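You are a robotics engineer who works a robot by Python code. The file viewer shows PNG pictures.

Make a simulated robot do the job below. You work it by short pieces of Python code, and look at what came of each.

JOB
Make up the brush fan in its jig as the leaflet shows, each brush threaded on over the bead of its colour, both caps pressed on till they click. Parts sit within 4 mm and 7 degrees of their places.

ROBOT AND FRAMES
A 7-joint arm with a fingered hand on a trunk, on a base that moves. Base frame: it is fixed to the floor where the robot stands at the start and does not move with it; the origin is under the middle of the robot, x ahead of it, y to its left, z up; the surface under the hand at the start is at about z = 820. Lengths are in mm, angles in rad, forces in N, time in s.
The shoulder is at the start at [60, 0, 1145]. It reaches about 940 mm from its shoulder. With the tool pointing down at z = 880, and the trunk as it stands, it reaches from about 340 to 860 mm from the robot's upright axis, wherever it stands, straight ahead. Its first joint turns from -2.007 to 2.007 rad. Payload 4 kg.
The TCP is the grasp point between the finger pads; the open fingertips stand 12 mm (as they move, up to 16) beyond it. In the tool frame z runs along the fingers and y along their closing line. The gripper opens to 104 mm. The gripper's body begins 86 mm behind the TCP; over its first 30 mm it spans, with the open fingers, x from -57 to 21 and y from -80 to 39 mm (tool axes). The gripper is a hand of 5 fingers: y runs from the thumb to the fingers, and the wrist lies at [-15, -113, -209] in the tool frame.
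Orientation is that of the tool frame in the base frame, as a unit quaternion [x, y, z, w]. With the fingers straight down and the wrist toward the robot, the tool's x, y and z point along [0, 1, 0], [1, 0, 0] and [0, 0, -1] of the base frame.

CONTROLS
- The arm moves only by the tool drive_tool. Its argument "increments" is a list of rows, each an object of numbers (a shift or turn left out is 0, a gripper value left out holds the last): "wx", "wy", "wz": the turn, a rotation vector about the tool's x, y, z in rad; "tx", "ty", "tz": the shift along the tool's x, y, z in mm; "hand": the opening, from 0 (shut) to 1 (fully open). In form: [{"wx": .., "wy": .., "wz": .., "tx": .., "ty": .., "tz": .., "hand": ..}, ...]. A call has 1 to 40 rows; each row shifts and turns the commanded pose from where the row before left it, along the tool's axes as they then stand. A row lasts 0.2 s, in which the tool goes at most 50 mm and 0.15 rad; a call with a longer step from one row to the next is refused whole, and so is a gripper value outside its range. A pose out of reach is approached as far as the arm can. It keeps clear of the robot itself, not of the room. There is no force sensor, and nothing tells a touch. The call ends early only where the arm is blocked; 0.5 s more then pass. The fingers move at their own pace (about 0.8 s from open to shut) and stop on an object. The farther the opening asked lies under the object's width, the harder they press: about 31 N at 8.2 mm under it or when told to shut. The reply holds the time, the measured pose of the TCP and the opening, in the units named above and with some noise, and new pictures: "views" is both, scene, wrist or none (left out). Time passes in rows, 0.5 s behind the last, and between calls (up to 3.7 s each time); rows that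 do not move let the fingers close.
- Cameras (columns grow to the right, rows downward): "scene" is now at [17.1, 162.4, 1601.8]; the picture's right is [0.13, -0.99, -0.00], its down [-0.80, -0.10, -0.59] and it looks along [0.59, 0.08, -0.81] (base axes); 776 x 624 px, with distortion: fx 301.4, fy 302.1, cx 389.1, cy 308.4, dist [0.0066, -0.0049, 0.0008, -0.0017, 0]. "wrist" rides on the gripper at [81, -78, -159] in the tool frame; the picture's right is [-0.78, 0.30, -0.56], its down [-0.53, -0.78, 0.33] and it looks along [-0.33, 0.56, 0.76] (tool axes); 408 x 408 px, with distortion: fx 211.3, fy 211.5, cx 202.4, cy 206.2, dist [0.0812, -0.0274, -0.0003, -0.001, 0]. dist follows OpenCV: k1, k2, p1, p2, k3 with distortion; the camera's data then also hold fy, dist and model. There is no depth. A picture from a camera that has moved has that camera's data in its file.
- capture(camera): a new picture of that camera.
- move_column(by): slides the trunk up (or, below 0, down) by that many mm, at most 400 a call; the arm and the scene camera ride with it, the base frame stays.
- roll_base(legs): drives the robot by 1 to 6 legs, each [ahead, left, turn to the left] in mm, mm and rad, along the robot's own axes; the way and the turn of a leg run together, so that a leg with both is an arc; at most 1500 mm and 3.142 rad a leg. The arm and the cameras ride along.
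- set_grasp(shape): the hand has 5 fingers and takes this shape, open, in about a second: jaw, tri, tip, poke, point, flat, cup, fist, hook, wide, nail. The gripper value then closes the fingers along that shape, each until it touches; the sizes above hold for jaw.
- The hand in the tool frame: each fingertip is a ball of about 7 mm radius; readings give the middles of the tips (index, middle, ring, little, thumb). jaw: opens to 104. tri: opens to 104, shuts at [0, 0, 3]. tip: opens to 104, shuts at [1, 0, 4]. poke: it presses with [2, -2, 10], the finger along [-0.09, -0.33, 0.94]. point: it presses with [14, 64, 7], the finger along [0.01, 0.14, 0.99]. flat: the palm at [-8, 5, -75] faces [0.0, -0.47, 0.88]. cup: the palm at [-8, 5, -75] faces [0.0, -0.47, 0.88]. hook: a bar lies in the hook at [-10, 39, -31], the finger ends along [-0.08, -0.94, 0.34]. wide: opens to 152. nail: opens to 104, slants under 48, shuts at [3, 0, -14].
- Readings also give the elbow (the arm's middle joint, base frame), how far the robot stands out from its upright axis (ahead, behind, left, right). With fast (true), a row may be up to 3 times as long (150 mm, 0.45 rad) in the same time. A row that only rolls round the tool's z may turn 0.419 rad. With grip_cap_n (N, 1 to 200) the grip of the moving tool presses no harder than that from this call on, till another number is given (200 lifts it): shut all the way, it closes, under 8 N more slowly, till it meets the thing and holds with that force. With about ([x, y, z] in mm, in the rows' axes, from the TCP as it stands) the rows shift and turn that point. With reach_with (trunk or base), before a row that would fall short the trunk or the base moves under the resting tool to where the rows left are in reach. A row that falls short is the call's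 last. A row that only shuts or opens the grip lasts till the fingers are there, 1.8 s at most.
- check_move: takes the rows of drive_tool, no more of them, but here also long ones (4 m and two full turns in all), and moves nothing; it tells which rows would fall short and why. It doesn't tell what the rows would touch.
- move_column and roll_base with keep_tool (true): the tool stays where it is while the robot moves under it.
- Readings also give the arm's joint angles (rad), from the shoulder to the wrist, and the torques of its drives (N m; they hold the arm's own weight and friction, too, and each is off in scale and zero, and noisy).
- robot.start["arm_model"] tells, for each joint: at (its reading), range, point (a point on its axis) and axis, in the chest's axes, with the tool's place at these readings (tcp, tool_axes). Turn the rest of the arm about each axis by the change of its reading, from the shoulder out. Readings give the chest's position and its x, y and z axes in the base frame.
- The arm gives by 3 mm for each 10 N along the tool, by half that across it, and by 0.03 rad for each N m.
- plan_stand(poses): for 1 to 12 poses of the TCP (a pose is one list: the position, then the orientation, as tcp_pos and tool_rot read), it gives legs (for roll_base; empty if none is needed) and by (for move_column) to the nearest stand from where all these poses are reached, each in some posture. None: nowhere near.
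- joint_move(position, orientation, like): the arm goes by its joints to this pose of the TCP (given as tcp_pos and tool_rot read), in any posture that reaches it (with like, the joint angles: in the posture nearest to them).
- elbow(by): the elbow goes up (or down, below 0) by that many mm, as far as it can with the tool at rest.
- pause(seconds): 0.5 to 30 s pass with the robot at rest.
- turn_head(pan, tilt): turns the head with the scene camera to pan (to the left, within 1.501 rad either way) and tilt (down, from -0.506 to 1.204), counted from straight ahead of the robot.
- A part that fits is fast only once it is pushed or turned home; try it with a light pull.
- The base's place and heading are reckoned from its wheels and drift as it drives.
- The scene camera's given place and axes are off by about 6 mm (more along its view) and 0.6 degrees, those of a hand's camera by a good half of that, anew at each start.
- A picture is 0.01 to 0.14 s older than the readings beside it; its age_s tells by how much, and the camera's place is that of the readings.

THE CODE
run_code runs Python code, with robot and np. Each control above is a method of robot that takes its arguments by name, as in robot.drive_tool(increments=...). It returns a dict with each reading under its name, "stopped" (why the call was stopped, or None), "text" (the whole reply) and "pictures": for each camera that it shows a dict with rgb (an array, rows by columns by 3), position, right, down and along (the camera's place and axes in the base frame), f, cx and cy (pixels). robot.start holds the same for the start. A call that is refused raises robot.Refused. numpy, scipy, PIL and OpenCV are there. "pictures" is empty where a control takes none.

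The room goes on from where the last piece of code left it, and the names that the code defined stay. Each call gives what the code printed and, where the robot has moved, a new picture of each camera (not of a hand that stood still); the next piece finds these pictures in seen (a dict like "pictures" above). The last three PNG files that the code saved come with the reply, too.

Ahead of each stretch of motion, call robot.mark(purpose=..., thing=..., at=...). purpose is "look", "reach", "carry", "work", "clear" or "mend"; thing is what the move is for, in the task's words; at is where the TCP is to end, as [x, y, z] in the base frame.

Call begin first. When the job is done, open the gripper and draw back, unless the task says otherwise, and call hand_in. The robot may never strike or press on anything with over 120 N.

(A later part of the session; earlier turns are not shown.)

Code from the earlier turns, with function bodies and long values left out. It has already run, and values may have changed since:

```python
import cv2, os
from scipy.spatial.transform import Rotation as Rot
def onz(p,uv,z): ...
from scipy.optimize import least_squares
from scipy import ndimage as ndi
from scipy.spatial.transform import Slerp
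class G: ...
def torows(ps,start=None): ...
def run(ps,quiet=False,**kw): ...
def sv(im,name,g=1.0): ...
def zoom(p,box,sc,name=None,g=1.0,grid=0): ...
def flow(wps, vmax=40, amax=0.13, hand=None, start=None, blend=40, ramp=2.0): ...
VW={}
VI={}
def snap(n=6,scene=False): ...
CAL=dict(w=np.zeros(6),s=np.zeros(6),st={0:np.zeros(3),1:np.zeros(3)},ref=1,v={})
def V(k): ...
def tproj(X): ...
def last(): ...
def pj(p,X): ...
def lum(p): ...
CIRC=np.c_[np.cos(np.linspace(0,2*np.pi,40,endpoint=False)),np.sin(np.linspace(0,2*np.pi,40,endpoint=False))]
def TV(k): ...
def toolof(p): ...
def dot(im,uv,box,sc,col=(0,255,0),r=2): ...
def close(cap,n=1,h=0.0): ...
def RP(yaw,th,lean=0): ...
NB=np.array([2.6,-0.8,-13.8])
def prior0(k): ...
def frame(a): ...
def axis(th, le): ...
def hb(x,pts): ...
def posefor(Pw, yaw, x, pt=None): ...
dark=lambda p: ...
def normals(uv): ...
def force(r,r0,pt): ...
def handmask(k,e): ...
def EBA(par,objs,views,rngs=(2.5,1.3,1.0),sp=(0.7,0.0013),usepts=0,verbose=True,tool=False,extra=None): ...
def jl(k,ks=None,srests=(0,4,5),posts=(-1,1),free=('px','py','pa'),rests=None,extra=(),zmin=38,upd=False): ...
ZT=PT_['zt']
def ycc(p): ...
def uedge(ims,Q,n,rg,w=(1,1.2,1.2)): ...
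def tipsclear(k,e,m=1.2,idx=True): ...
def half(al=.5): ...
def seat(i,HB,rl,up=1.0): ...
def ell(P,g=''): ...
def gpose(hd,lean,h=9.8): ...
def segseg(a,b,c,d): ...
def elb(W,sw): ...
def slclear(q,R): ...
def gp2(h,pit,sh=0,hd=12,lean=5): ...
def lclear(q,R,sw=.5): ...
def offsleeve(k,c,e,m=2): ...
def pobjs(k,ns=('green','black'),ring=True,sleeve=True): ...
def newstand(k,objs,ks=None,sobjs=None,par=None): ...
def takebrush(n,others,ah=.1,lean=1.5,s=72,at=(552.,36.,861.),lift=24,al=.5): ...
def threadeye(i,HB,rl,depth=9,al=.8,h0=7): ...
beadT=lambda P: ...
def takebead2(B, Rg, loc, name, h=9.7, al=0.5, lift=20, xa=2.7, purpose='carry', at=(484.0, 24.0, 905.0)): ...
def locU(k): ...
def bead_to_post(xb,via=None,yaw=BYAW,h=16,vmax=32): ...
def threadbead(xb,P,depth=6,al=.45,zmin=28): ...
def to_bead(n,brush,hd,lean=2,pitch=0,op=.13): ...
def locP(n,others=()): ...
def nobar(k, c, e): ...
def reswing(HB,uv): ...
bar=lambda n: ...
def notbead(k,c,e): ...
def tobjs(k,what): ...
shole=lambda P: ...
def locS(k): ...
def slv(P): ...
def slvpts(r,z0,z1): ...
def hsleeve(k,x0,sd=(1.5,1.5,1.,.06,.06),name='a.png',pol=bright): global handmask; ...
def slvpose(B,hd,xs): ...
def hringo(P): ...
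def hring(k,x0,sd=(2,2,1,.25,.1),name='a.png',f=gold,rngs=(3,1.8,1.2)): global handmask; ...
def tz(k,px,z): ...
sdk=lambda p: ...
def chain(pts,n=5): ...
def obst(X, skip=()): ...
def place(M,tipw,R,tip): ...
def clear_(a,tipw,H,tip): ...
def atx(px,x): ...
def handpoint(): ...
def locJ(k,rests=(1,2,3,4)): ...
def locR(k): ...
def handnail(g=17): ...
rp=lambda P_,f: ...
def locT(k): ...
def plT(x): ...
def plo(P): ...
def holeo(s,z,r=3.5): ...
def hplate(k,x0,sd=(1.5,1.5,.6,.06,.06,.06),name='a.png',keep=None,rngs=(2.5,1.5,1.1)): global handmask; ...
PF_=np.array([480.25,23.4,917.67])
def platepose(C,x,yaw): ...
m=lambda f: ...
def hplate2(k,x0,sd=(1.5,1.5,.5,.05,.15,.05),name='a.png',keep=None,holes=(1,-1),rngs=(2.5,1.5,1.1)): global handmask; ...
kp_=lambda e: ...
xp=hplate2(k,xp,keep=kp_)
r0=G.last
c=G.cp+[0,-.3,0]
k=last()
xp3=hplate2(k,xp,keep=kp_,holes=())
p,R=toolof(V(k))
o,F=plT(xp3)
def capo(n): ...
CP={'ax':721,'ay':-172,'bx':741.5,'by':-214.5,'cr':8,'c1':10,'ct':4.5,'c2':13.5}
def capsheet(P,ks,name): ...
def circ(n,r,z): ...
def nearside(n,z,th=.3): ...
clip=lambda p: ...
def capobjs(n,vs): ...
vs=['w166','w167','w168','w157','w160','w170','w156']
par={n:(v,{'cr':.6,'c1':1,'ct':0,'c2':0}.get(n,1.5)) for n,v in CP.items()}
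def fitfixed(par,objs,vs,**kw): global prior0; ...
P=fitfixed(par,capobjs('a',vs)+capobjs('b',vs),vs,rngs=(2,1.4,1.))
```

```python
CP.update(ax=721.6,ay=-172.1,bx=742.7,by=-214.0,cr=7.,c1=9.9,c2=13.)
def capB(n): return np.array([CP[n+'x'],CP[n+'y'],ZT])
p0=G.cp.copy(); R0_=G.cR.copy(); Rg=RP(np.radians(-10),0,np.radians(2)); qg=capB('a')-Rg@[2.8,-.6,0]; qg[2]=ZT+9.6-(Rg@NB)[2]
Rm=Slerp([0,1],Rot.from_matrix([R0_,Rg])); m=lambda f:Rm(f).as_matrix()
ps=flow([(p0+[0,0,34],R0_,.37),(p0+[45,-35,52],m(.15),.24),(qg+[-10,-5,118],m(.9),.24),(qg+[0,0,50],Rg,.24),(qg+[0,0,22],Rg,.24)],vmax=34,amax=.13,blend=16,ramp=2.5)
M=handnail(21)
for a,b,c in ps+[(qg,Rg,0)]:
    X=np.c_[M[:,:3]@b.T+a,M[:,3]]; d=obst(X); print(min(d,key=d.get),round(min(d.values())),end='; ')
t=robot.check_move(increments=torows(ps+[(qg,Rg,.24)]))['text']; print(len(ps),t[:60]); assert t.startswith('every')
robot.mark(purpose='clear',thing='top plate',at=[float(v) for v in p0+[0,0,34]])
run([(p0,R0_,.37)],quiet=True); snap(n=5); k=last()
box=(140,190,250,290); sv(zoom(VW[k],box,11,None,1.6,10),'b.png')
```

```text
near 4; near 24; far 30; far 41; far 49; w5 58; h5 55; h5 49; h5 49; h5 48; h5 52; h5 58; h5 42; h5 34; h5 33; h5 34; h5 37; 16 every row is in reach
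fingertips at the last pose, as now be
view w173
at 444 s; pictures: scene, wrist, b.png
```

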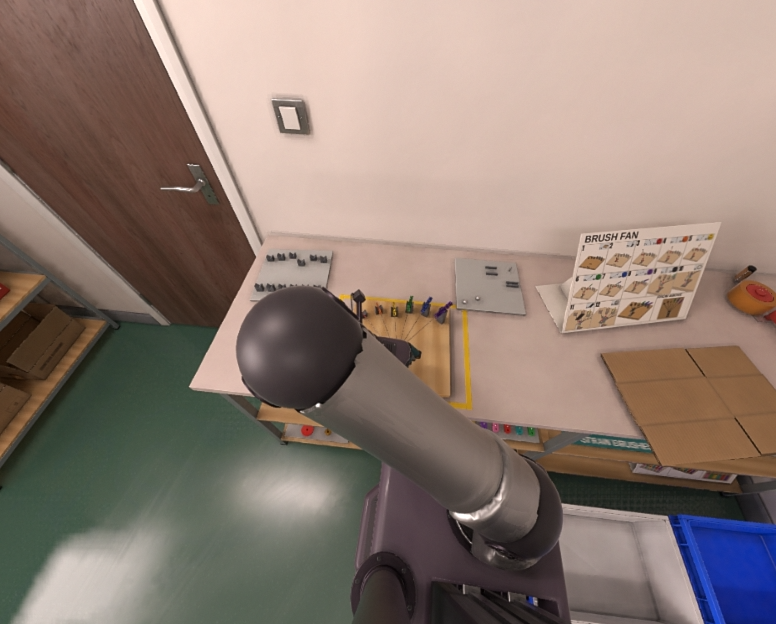

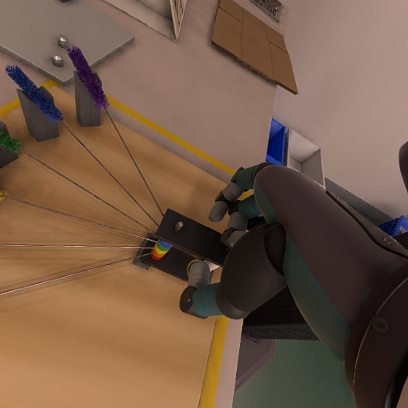

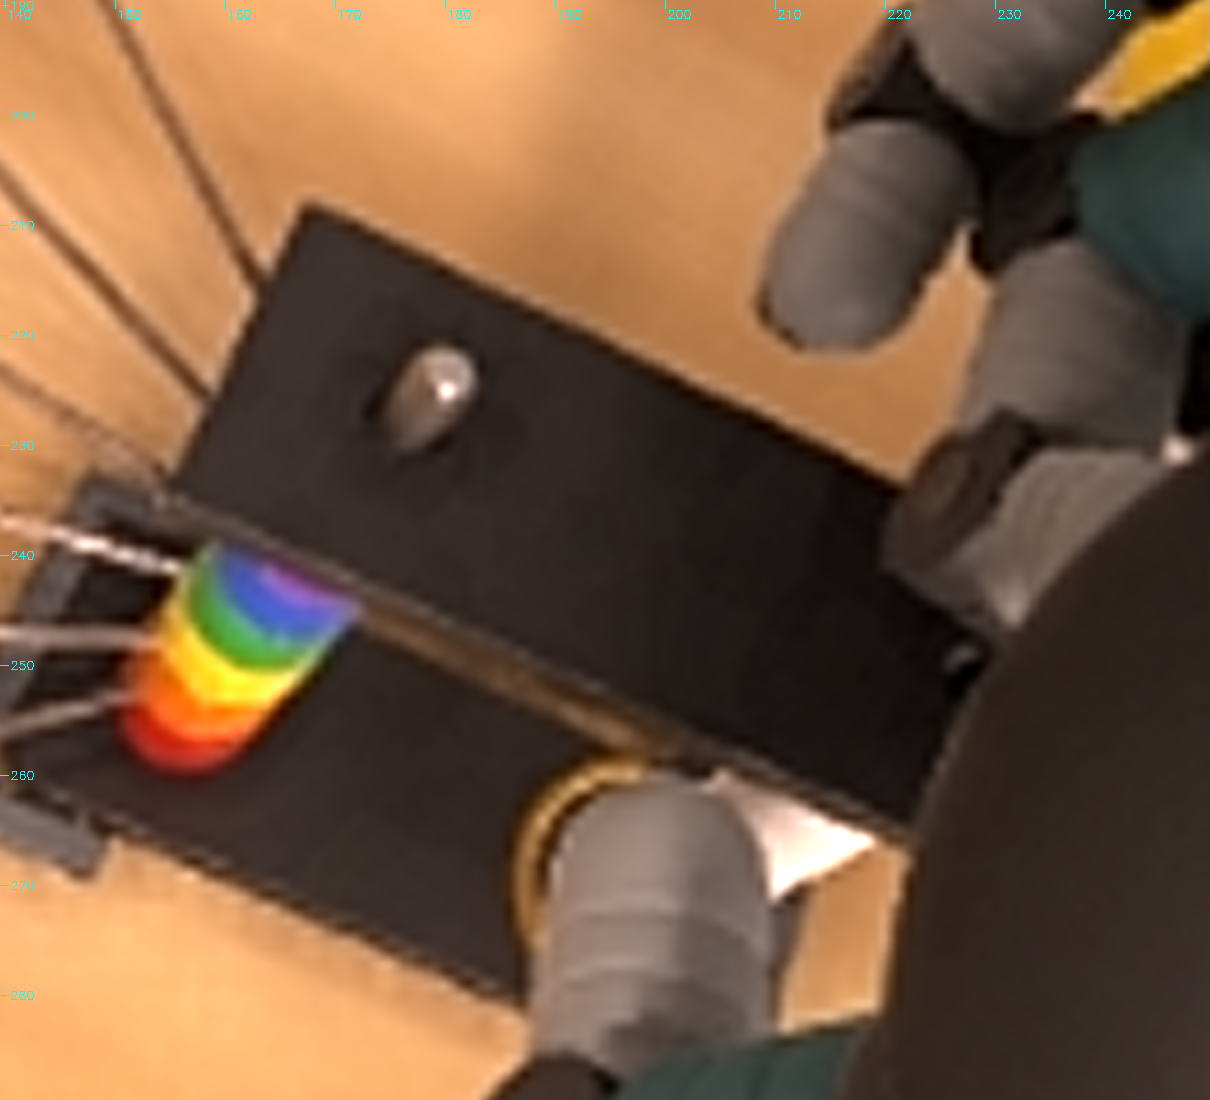

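```python
robot.mark(purpose='reach',thing='cap',at=[float(v) for v in qg])
run(ps); snap(n=6,scene=True); k=last(); print(G.last['fingertips'][::4])
zoom(VW['s'+k[1:]],(365,335,425,395),16,'b.png',1.4,10)
box=(160,205,250,310); im=zoom(VW[k],box,12,None,1.5,10)
for n in 'ab': dot(im,pj(V(k),capo(n)(CP)),box,12,r=1)
sv(im,'a.png')
```

```text
t 448.1 stop None tcp [721.8, -177.2, 846.1] gap 24.7 q [-0.433, 1.042, -0.607, 1.71, -0.888, -0.3, 1.405] tq [-0.49, -26.78, -3.33, -2.75, 0.32, -0.21, -0.03]
   meas-cmd [ 0.1  -2.24 -0.71] rot [ 0.33  0.81 -2.43] mrad; chest [91.6, -164.2, 1145.9]
view w174
[[2.7, 19.7, -13.8], [2.7, -20.3, -16.0]]
at 448 s; pictures: scene, wrist, b.png, a.png
```

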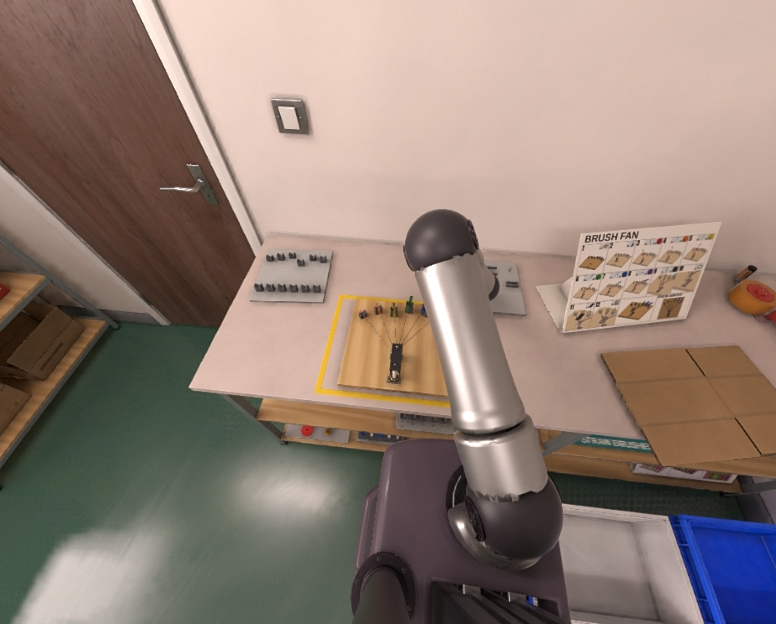

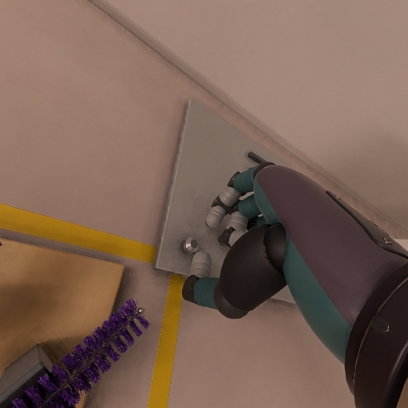

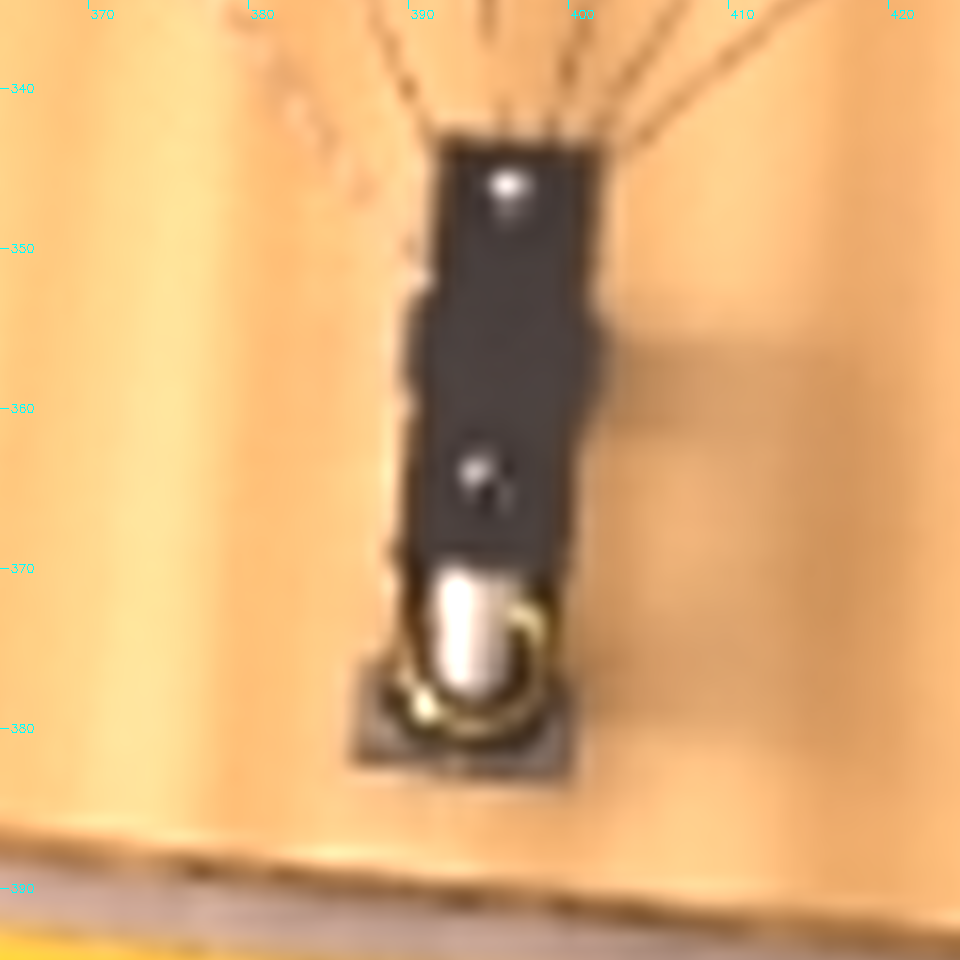

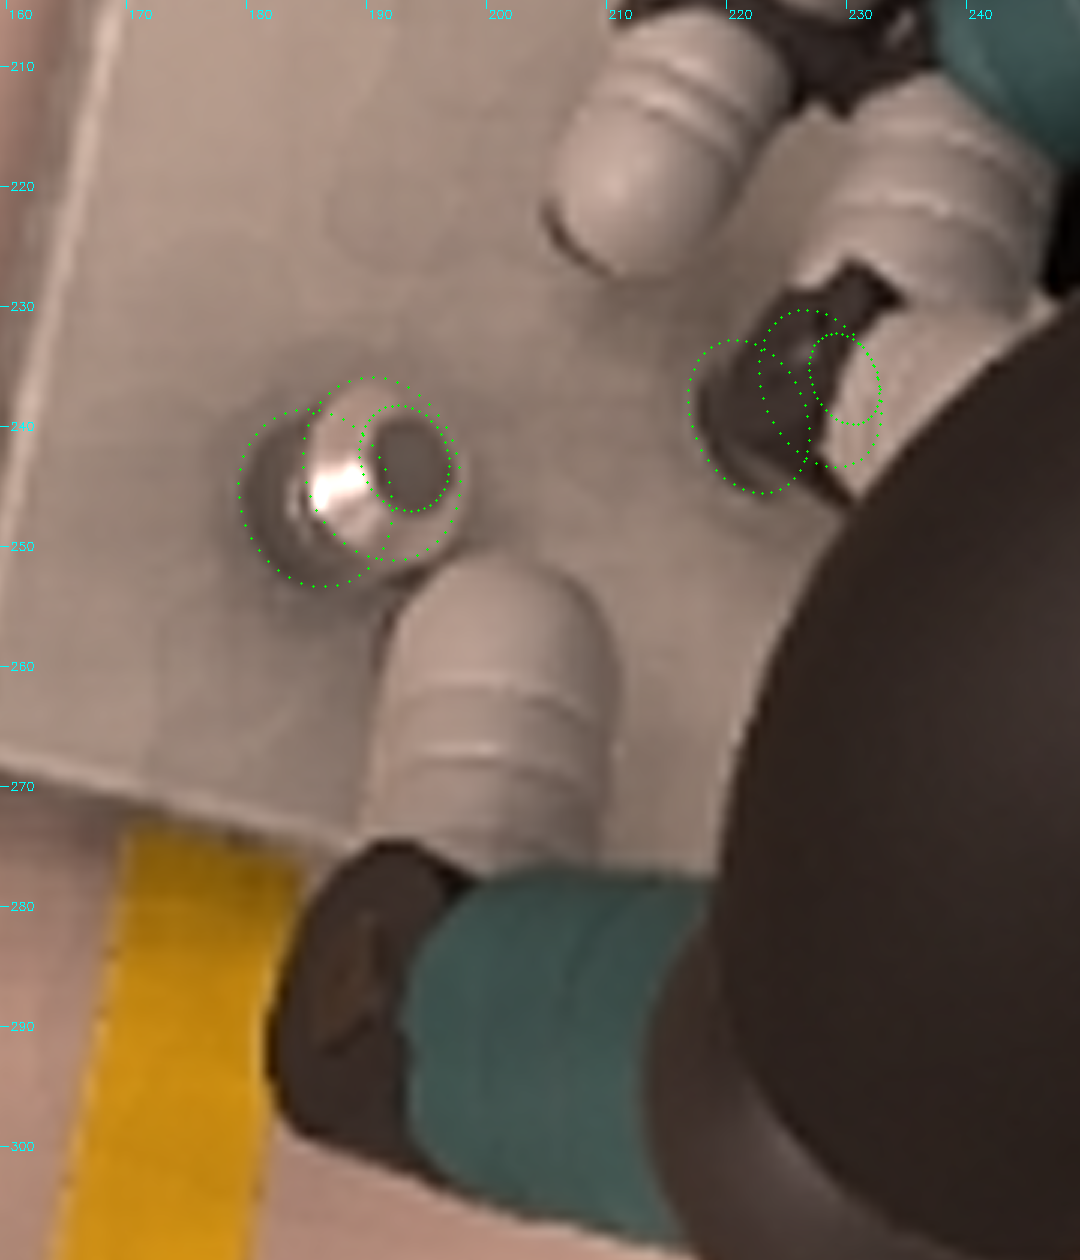

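```python
C60=np.c_[np.cos(np.linspace(0,2*np.pi,48,endpoint=False)),np.sin(np.linspace(0,2*np.pi,48,endpoint=False))]
CD=dict(r=6.95,h1=9.8,rt=3.6,h2=13.)
def hcap(k,x0,pr=np.array([2,2,.5,.08,.08]),name='a.png',dims=False,keep=None,base=.15):
    # x: centre of the cap's underside, tilt as for beads
    T=TV(k); ims=ycc(T); d0=np.array([CD[n] for n in('r','h1','rt','h2')]); x=np.r_[x0,d0]; x00=x.copy(); pr=np.r_[pr,[.3,.7,.4,.7] if dims else [1e-3]*4]
    def pts(x): return np.r_[np.c_[C60*x[5],np.zeros(48)],np.c_[C60*x[5],np.full(48,x[6])],np.c_[C60*x[7],np.full(48,x[8])]]
    for rg in (2,1.3,.9):
        v=frame(axis(x[3],x[4])).T@(T['position']-x[:3]); v=v[:2]/np.linalg.norm(v[:2]); Q=pj(T,hb(x,pts(x)))
        nn=np.concatenate([normals(Q[i*48:i*48+48]) for i in range(3)]); sel=np.r_[C60@v>base,C60@v>-2,C60@v>-2]
        e,g=uedge(ims,Q,nn,rg); ok=sel&(g>4)&tipsclear(k,e)
        L=lum(VW[k]); ok&=ndi.maximum_filter(L,3)[np.round(e[:,1]).astype(int),np.round(e[:,0]).astype(int)]<.8*L.max()
        if keep is not None: ok&=keep(e)
        f=lambda x:np.r_[((e-pj(T,hb(x,pts(x))))*nn).sum(1)[ok]/.4/1.7,(x-x00)/pr]
        r=least_squares(f,x,loss='soft_l1',x_scale=pr,jac=lambda x:np.array([(f(x+d)-f(x-d))/(2*d.sum()) for d in np.diag(pr*.01)]).T); x=r.x
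    c=pj(T,hb(x,np.array([[0,0,7.]])))[0].round().astype(int); box=(int(c[0])-16,int(c[1])-16,int(c[0])+16,int(c[1])+16); a=zoom(T,box,24,None,1.5,5); b=a.copy()
    dot(b,pj(T,hb(x,pts(x))),box,24,r=2); dot(b,e[ok],box,24,(0,0,255),2); sv(np.hstack([a,b]),name)
    print(k,'cap foot in hand',x[:3],'pitch,lean',np.degrees(x[3:5]),'dims',x[5:],'sd',np.sqrt(np.diag(np.linalg.inv(r.jac.T@r.jac)))[:5]*[1,1,1,57,57])
    if dims: CD.update(zip(('r','h1','rt','h2'),x[5:]))
    return x[:5]
def upin(R): a=R.T@[0,0,1.]; return [np.arctan2(-a[0],-a[2]),np.arcsin(a[1])]
p,R=toolof(V(k)); print(p-G.cp)
xc=hcap(k,np.r_[R.T@(capB('a')-p),upin(R)],pr=np.array([2,2,.1,.003,.003]),dims=True); Ba=p+R@xc[:3]; print(Ba)
```

```text
[-1.25 -1.33  0.48]
w174 cap foot in hand [ 3.86 -0.85 18.31] pitch,lean [0.1 2.1] dims [ 6.8   9.73  3.8  13.43] sd [0.17 0.18 0.1  0.17 0.17]
[ 720.96 -172.49  828.96]
at 448 s; pictures: a.png
```

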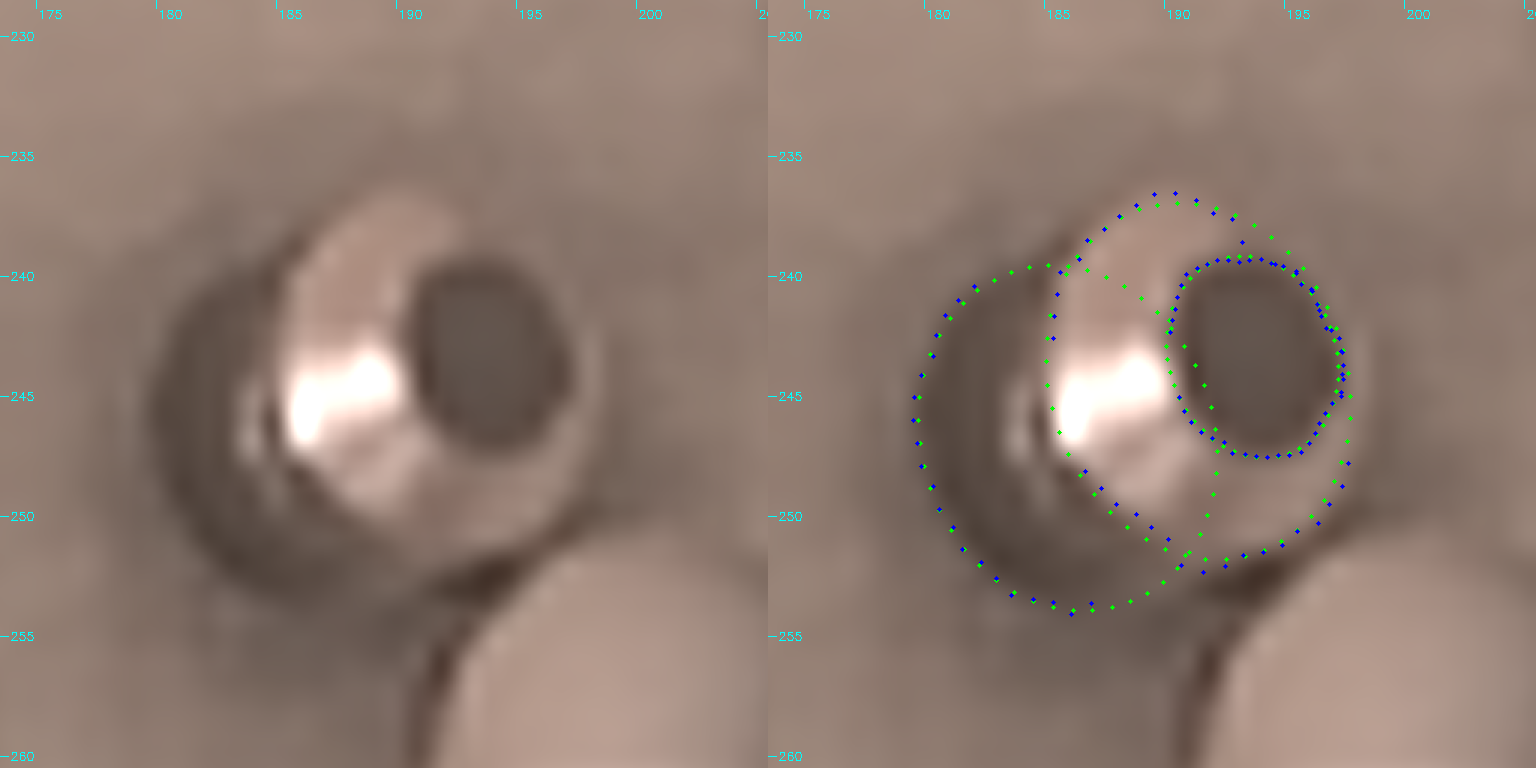

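```python
half(.55); qg=Ba-Rg@[2.8,-.6,-5.2]
run(flow([(qg+[0,0,12],Rg),(qg,Rg)],vmax=6,ramp=2,blend=4)); snap(n=6); k=last()
p,R=toolof(V(k)); print(p-G.cp,G.last['fingertips'][::4])
xc=hcap(k,np.r_[R.T@(Ba-p),upin(R)],pr=np.array([2,2,.3,.003,.003])); print(p+R@xc[:3])
```

```text
t 449.6 stop None tcp [722.2, -178.6, 822.4] gap 24.7 q [-0.454, 1.119, -0.639, 1.689, -0.82, -0.342, 1.393] tq [-0.36, -27.17, -3.72, -2.86, 0.4, -0.23, -0.04]
   meas-cmd [ 0.96 -3.22 -1.38] rot [-1.18 -0.5  -3.99] mrad; chest [91.7, -164.2, 1145.8]
view w175
[ 0.94  0.2  -1.28] [[2.7, 19.7, -13.8], [2.7, -20.3, -16.0]]
w175 cap foot in hand [ 3.98 -2.64 -6.43] pitch,lean [-0.07  1.92] dims [ 6.8   9.73  3.8  13.43] sd [0.23 0.22 0.31 0.17 0.17]
[ 720.07 -170.77  828.85]
at 450 s; pictures: scene, wrist, a.png
```

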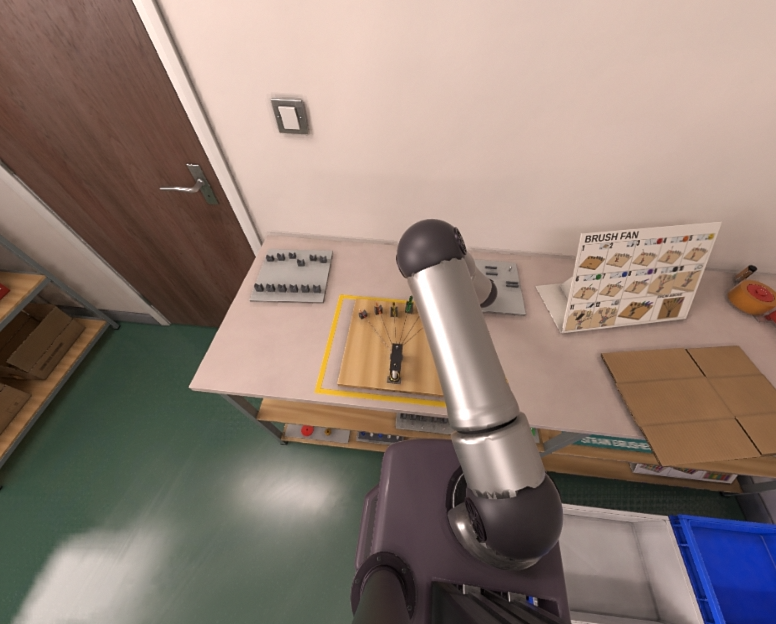

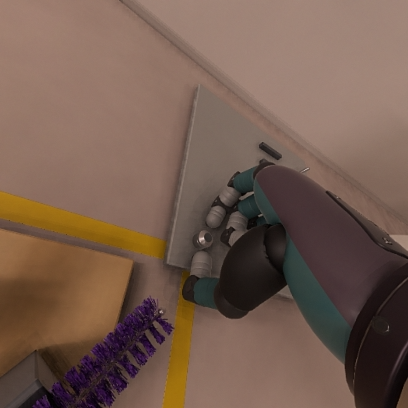

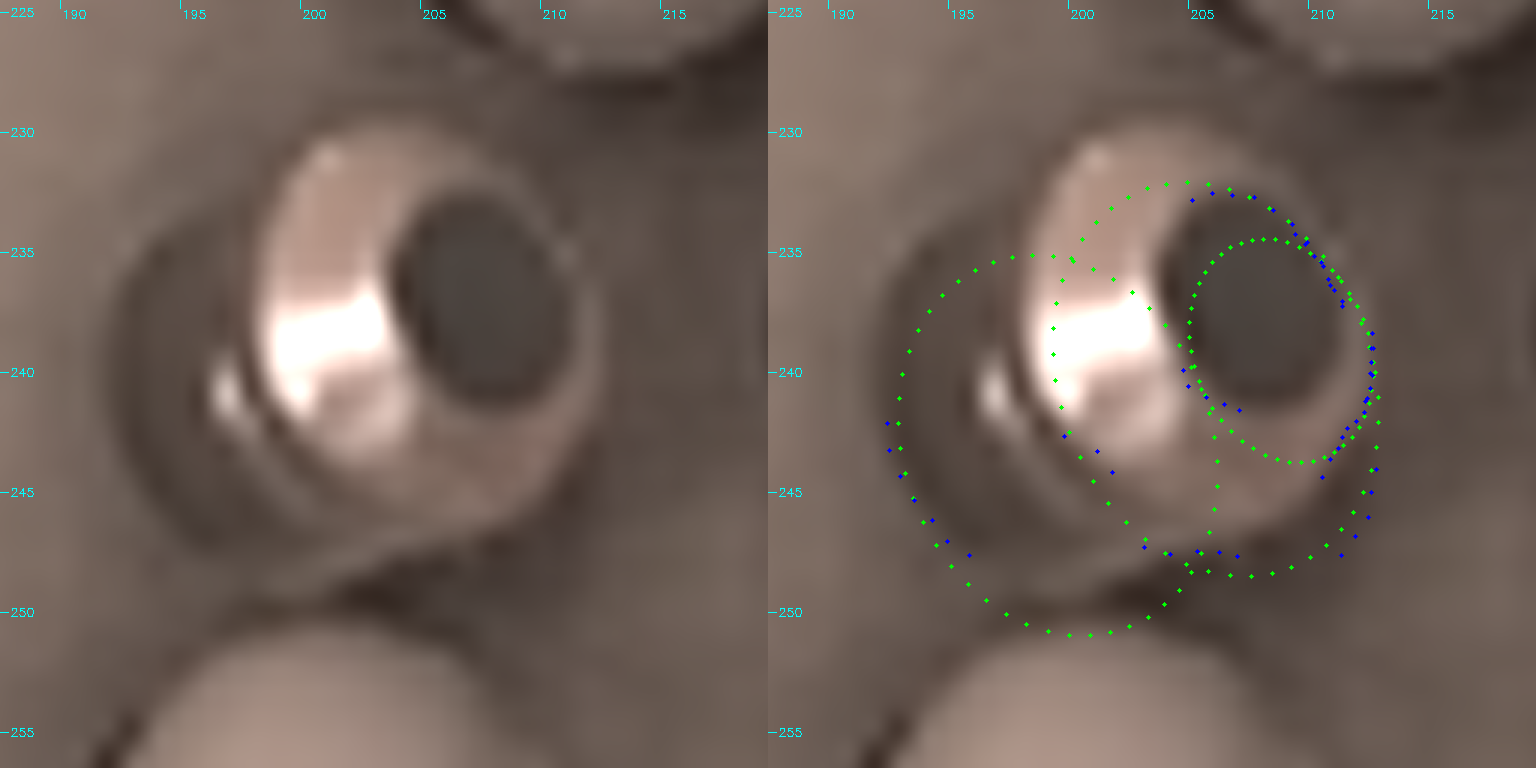

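```python
def capinit(k,px,zfoot,tilt):
    a=axis(*tilt); top=onz(TV(k),[px],zfoot+a[2]*CD['h2']).ravel(); return np.r_[top-a*CD['h2'],tilt]
xc=hcap(k,capinit(k,(207.6,236.9),-6.3,upin(R)),pr=np.array([2,2,.3,.003,.003])); print(p+R@xc[:3])
```

```text
w175 cap foot in hand [ 5.52 -1.6  -6.25] pitch,lean [-0.08  1.91] dims [ 6.8   9.73  3.8  13.43] sd [0.18 0.19 0.3  0.17 0.17]
[ 721.38 -169.43  828.7 ]
at 450 s; pictures: a.png
```

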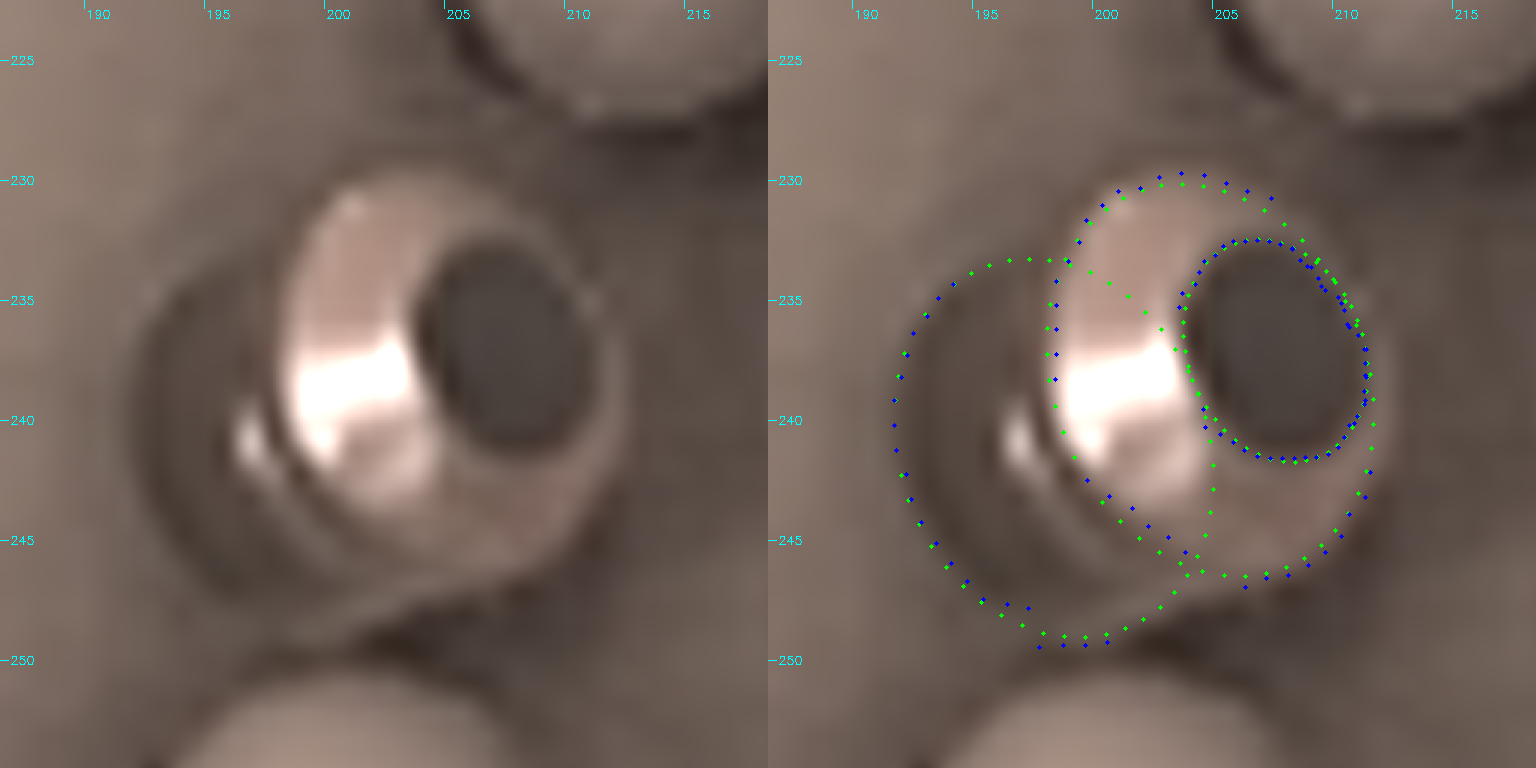

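```python
c=G.cp+G.cR[:,0]*2.4-G.cR[:,1]*.6+[0,0,.6]
run([(c,G.cR,G.hand)]); snap(n=6); k=last(); p,R=toolof(V(k)); zf=ZT-(.5*p[2]+.5*G.last['tcp_pos'][2]); print(zf)
def topdisc(k,guess,w=4):
    # centre of the cap's flat top: the darkest, most even disc near the guess
    L=cv2.resize(lum(VW[k]).astype(np.float32),None,fx=4,fy=4,interpolation=cv2.INTER_CUBIC); yy,xx=np.mgrid[-26:27,-26:27]/4
    q=np.sqrt(((xx*.95-yy*.3)/3.6)**2+((xx*.3+yy*.95)/4.6)**2); K=((q>1.05)&(q<1.4))/((q>1.05)&(q<1.4)).sum()-(q<.9)/(q<.9).sum()
    S_=cv2.filter2D(np.log(L.clip(1e-3)),-1,K.astype(np.float32)); gx,gy=((np.array(guess)+.5)*4-.5).round().astype(int); Z_=S_[gy-4*w:gy+4*w+1,gx-4*w:gx+4*w+1]; j,i=np.unravel_index(Z_.argmax(),Z_.shape)
    return (np.array([gx-4*w+i,gy-4*w+j])+.5)/4-.5
px=topdisc(k,tproj([3,-1,-19.2])[0]); print(px)
xc=hcap(k,capinit(k,px,-zf,upin(R)),pr=np.array([2,2,.3,.003,.003]))
```

```text
t 450.2 stop None tcp [721.7, -174.4, 823.9] gap 24.7 q [-0.461, 1.117, -0.639, 1.691, -0.813, -0.337, 1.393] tq [-0.49, -27.01, -3.41, -2.69, 0.39, -0.07, 0.02]
   meas-cmd [ 0.63 -1.49 -0.46] rot [ 0.13 -2.01 -5.24] mrad; chest [91.6, -164.2, 1145.8]
view w176
5.324955285831265
[209.88 238.12]
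w176 cap foot in hand [ 2.38 -0.32 -5.4 ] pitch,lean [-0.04  2.04] dims [ 6.8   9.73  3.8  13.43] sd [0.19 0.2  0.31 0.17 0.17]
at 450 s; pictures: scene, wrist, a.png
```

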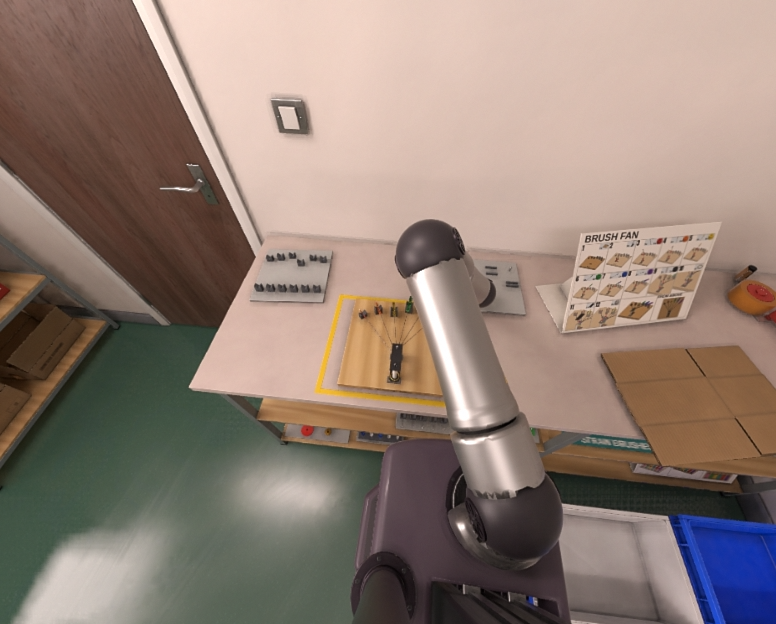

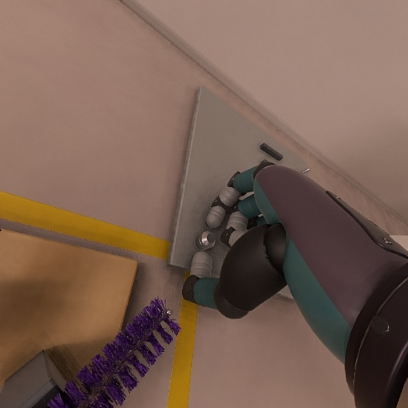

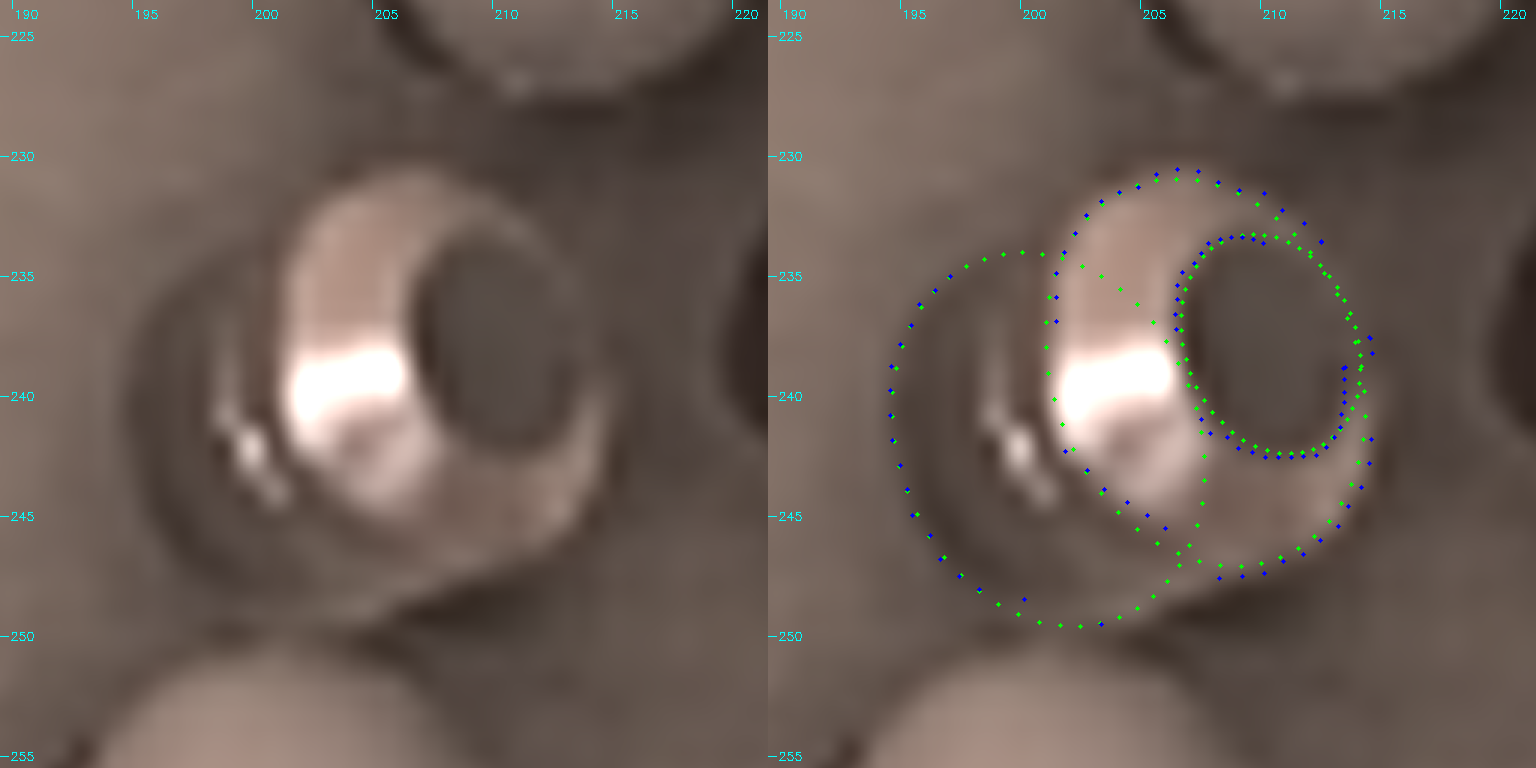

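```python
close(4)
robot.mark(purpose='carry',thing='cap',at=[478.,22.,908.])
run(flow([(G.cp+[0,0,20],None)],vmax=8,ramp=1.5),grip_cap_n=3.5); print(G.last['fingertips'][::4])
snap(n=6); k=last()
px=topdisc(k,tproj([3,-1.5,-18.8])[0],3); print(px)
xc=hcap(k,capinit(k,px,-5.2,xc[3:5]),pr=np.array([2,2,.5,.1,.1]))
```

```text
t 451.9 stop None tcp [721.7, -174.2, 823.8] gap 8.7 q [-0.461, 1.119, -0.639, 1.689, -0.813, -0.337, 1.393] tq [-0.1, -27.86, -3.45, -2.6, 0.28, -0.12, 0.03]
   meas-cmd [ 0.63 -1.29 -0.56] rot [ 1.66 -0.72 -5.22] mrad; chest [91.6, -164.2, 1145.8]
[[2.5, 11.5, -12.8], [-8.4, -4.3, -54.2], [-24.9, -7.1, -61.0], [-36.1, -7.7, -67.2], [2.2, -14.2, -15.1]]
t 453.1 stop None tcp [721.2, -174.8, 844.1] gap 9.5 q [-0.445, 1.054, -0.62, 1.707, -0.887, -0.305, 1.421] tq [-0.44, -27.22, -3.5, -2.84, 0.2, -0.21, 0.07]
   meas-cmd [ 0.13 -1.89 -0.26] rot [ 1.64 -0.74 -3.94] mrad; chest [91.6, -164.2, 1146.3]
[[2.5, 11.5, -12.8], [3.1, -14.2, -14.5]]
view w177
[210.62 238.88]
w177 cap foot in hand [ 2.69  0.31 -5.18] pitch,lean [ 4.65 -2.95] dims [ 6.8   9.73  3.8  13.43] sd [0.51 0.65 0.49 2.17 2.61]
at 453 s; pictures: scene, wrist, a.png
```

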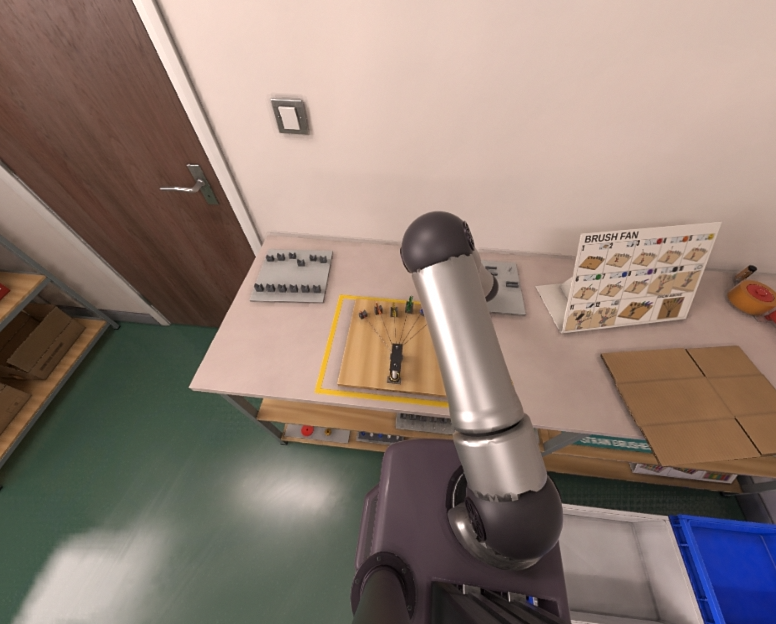

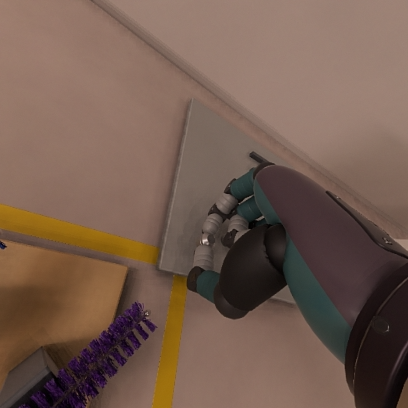

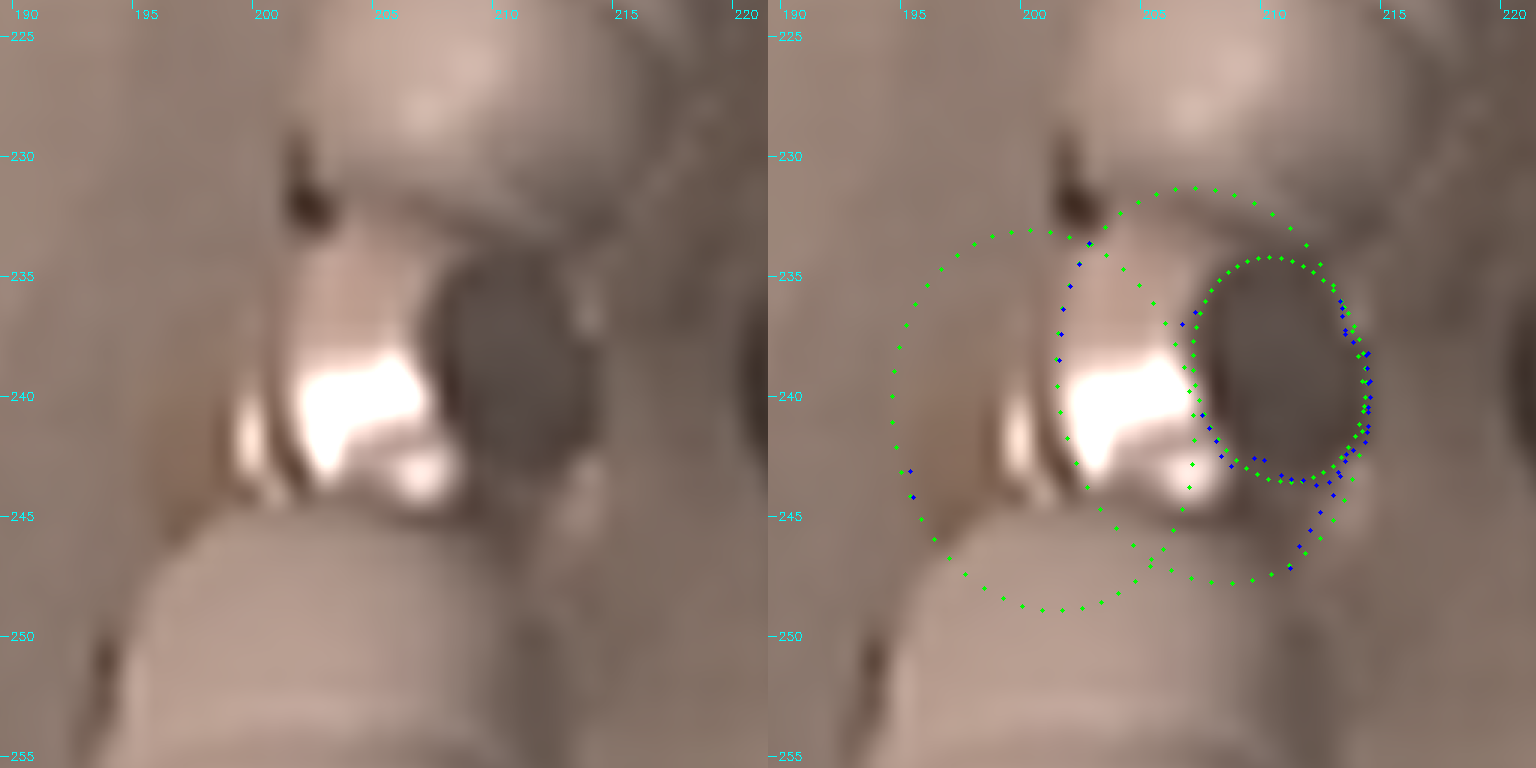

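```python
xc=np.array([2.45,-1.2,-5.3,.015,.01])
def capcarry(Pt,hd,xc,h=931.):
    half(.6); q,Rq=posefor([Pt[0],Pt[1]-.5,h],np.radians(hd),xc); p0=G.cp.copy(); R0_=G.cR.copy(); Rm=Slerp([0,1],Rot.from_matrix([R0_,Rq])); m=lambda f:Rm(f).as_matrix()
    ps=flow([(p0+[-20,-12,24],m(.05)),([620,-185,895],m(.45)),([Pt[0]+40,-85,935],m(.9)),(q+[3,-25,16],Rq),(q,Rq)],vmax=30,amax=.12,blend=20,ramp=3)
    M=np.r_[handnail(13),[[*(xc[:3]-[0,0,5]),8.5]]]
    for a,b,c in ps:
        X=np.c_[M[:,:3]@b.T+a,M[:,3]]; d=obst(X); print(min(d,key=d.get),round(min(d.values())),end='; ')
    t=robot.check_move(increments=torows(ps+[(q-[0,0,28],Rq,0)]))['text']; print(len(ps),t[:60]); assert t.startswith('every')
    return ps
ps=capcarry(PF_,-50,xc)
run(ps,grip_cap_n=3.5); print(G.last['fingertips'][::4])
snap(n=6); k=last(); c_=tproj(xc[:3]-[0,0,6])[0]; VI[k]['mask']=[(c_,c_,14)]
box=(150,195,260,315); sv(zoom(VW[k],box,11,None,1.5,10),'b.png')
px=topdisc(k,(210.6,238.9),3); print(px)
xc2=hcap(k,capinit(k,px,-5.3,xc[3:5]),pr=np.array([2,2,.4,.07,.05]))
```

```text
h5 35; h5 36; h5 37; h5 43; h5 53; h5 58; r5 53; r5 54; h5 57; w5 64; w5 60; far 43; far 33; far 19; far 10; far 7; 16 every row is in reach
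fingertips at the last pose, as now be
t 456.9 stop None tcp [480.2, 17.2, 923.8] gap 9.5 q [-1.426, 0.731, -0.747, 2.058, -0.307, 0.621, 1.936] tq [0.37, -18.19, -2.44, -2.63, -0.39, 0.39, -0.04]
   meas-cmd [ 1.08 -3.11 -1.95] rot [-3.2   4.52  2.36] mrad; chest [89.6, -162.3, 1146.6]
[[2.5, 11.5, -12.8], [3.1, -14.2, -14.5]]
view w178
[210.62 238.38]
w178 cap foot in hand [ 1.93 -0.46 -5.3 ] pitch,lean [0.05 1.7 ] dims [ 6.8   9.73  3.8  13.43] sd [0.32 0.46 0.39 1.33 1.85]
at 457 s; pictures: scene, wrist, b.png, a.png
```

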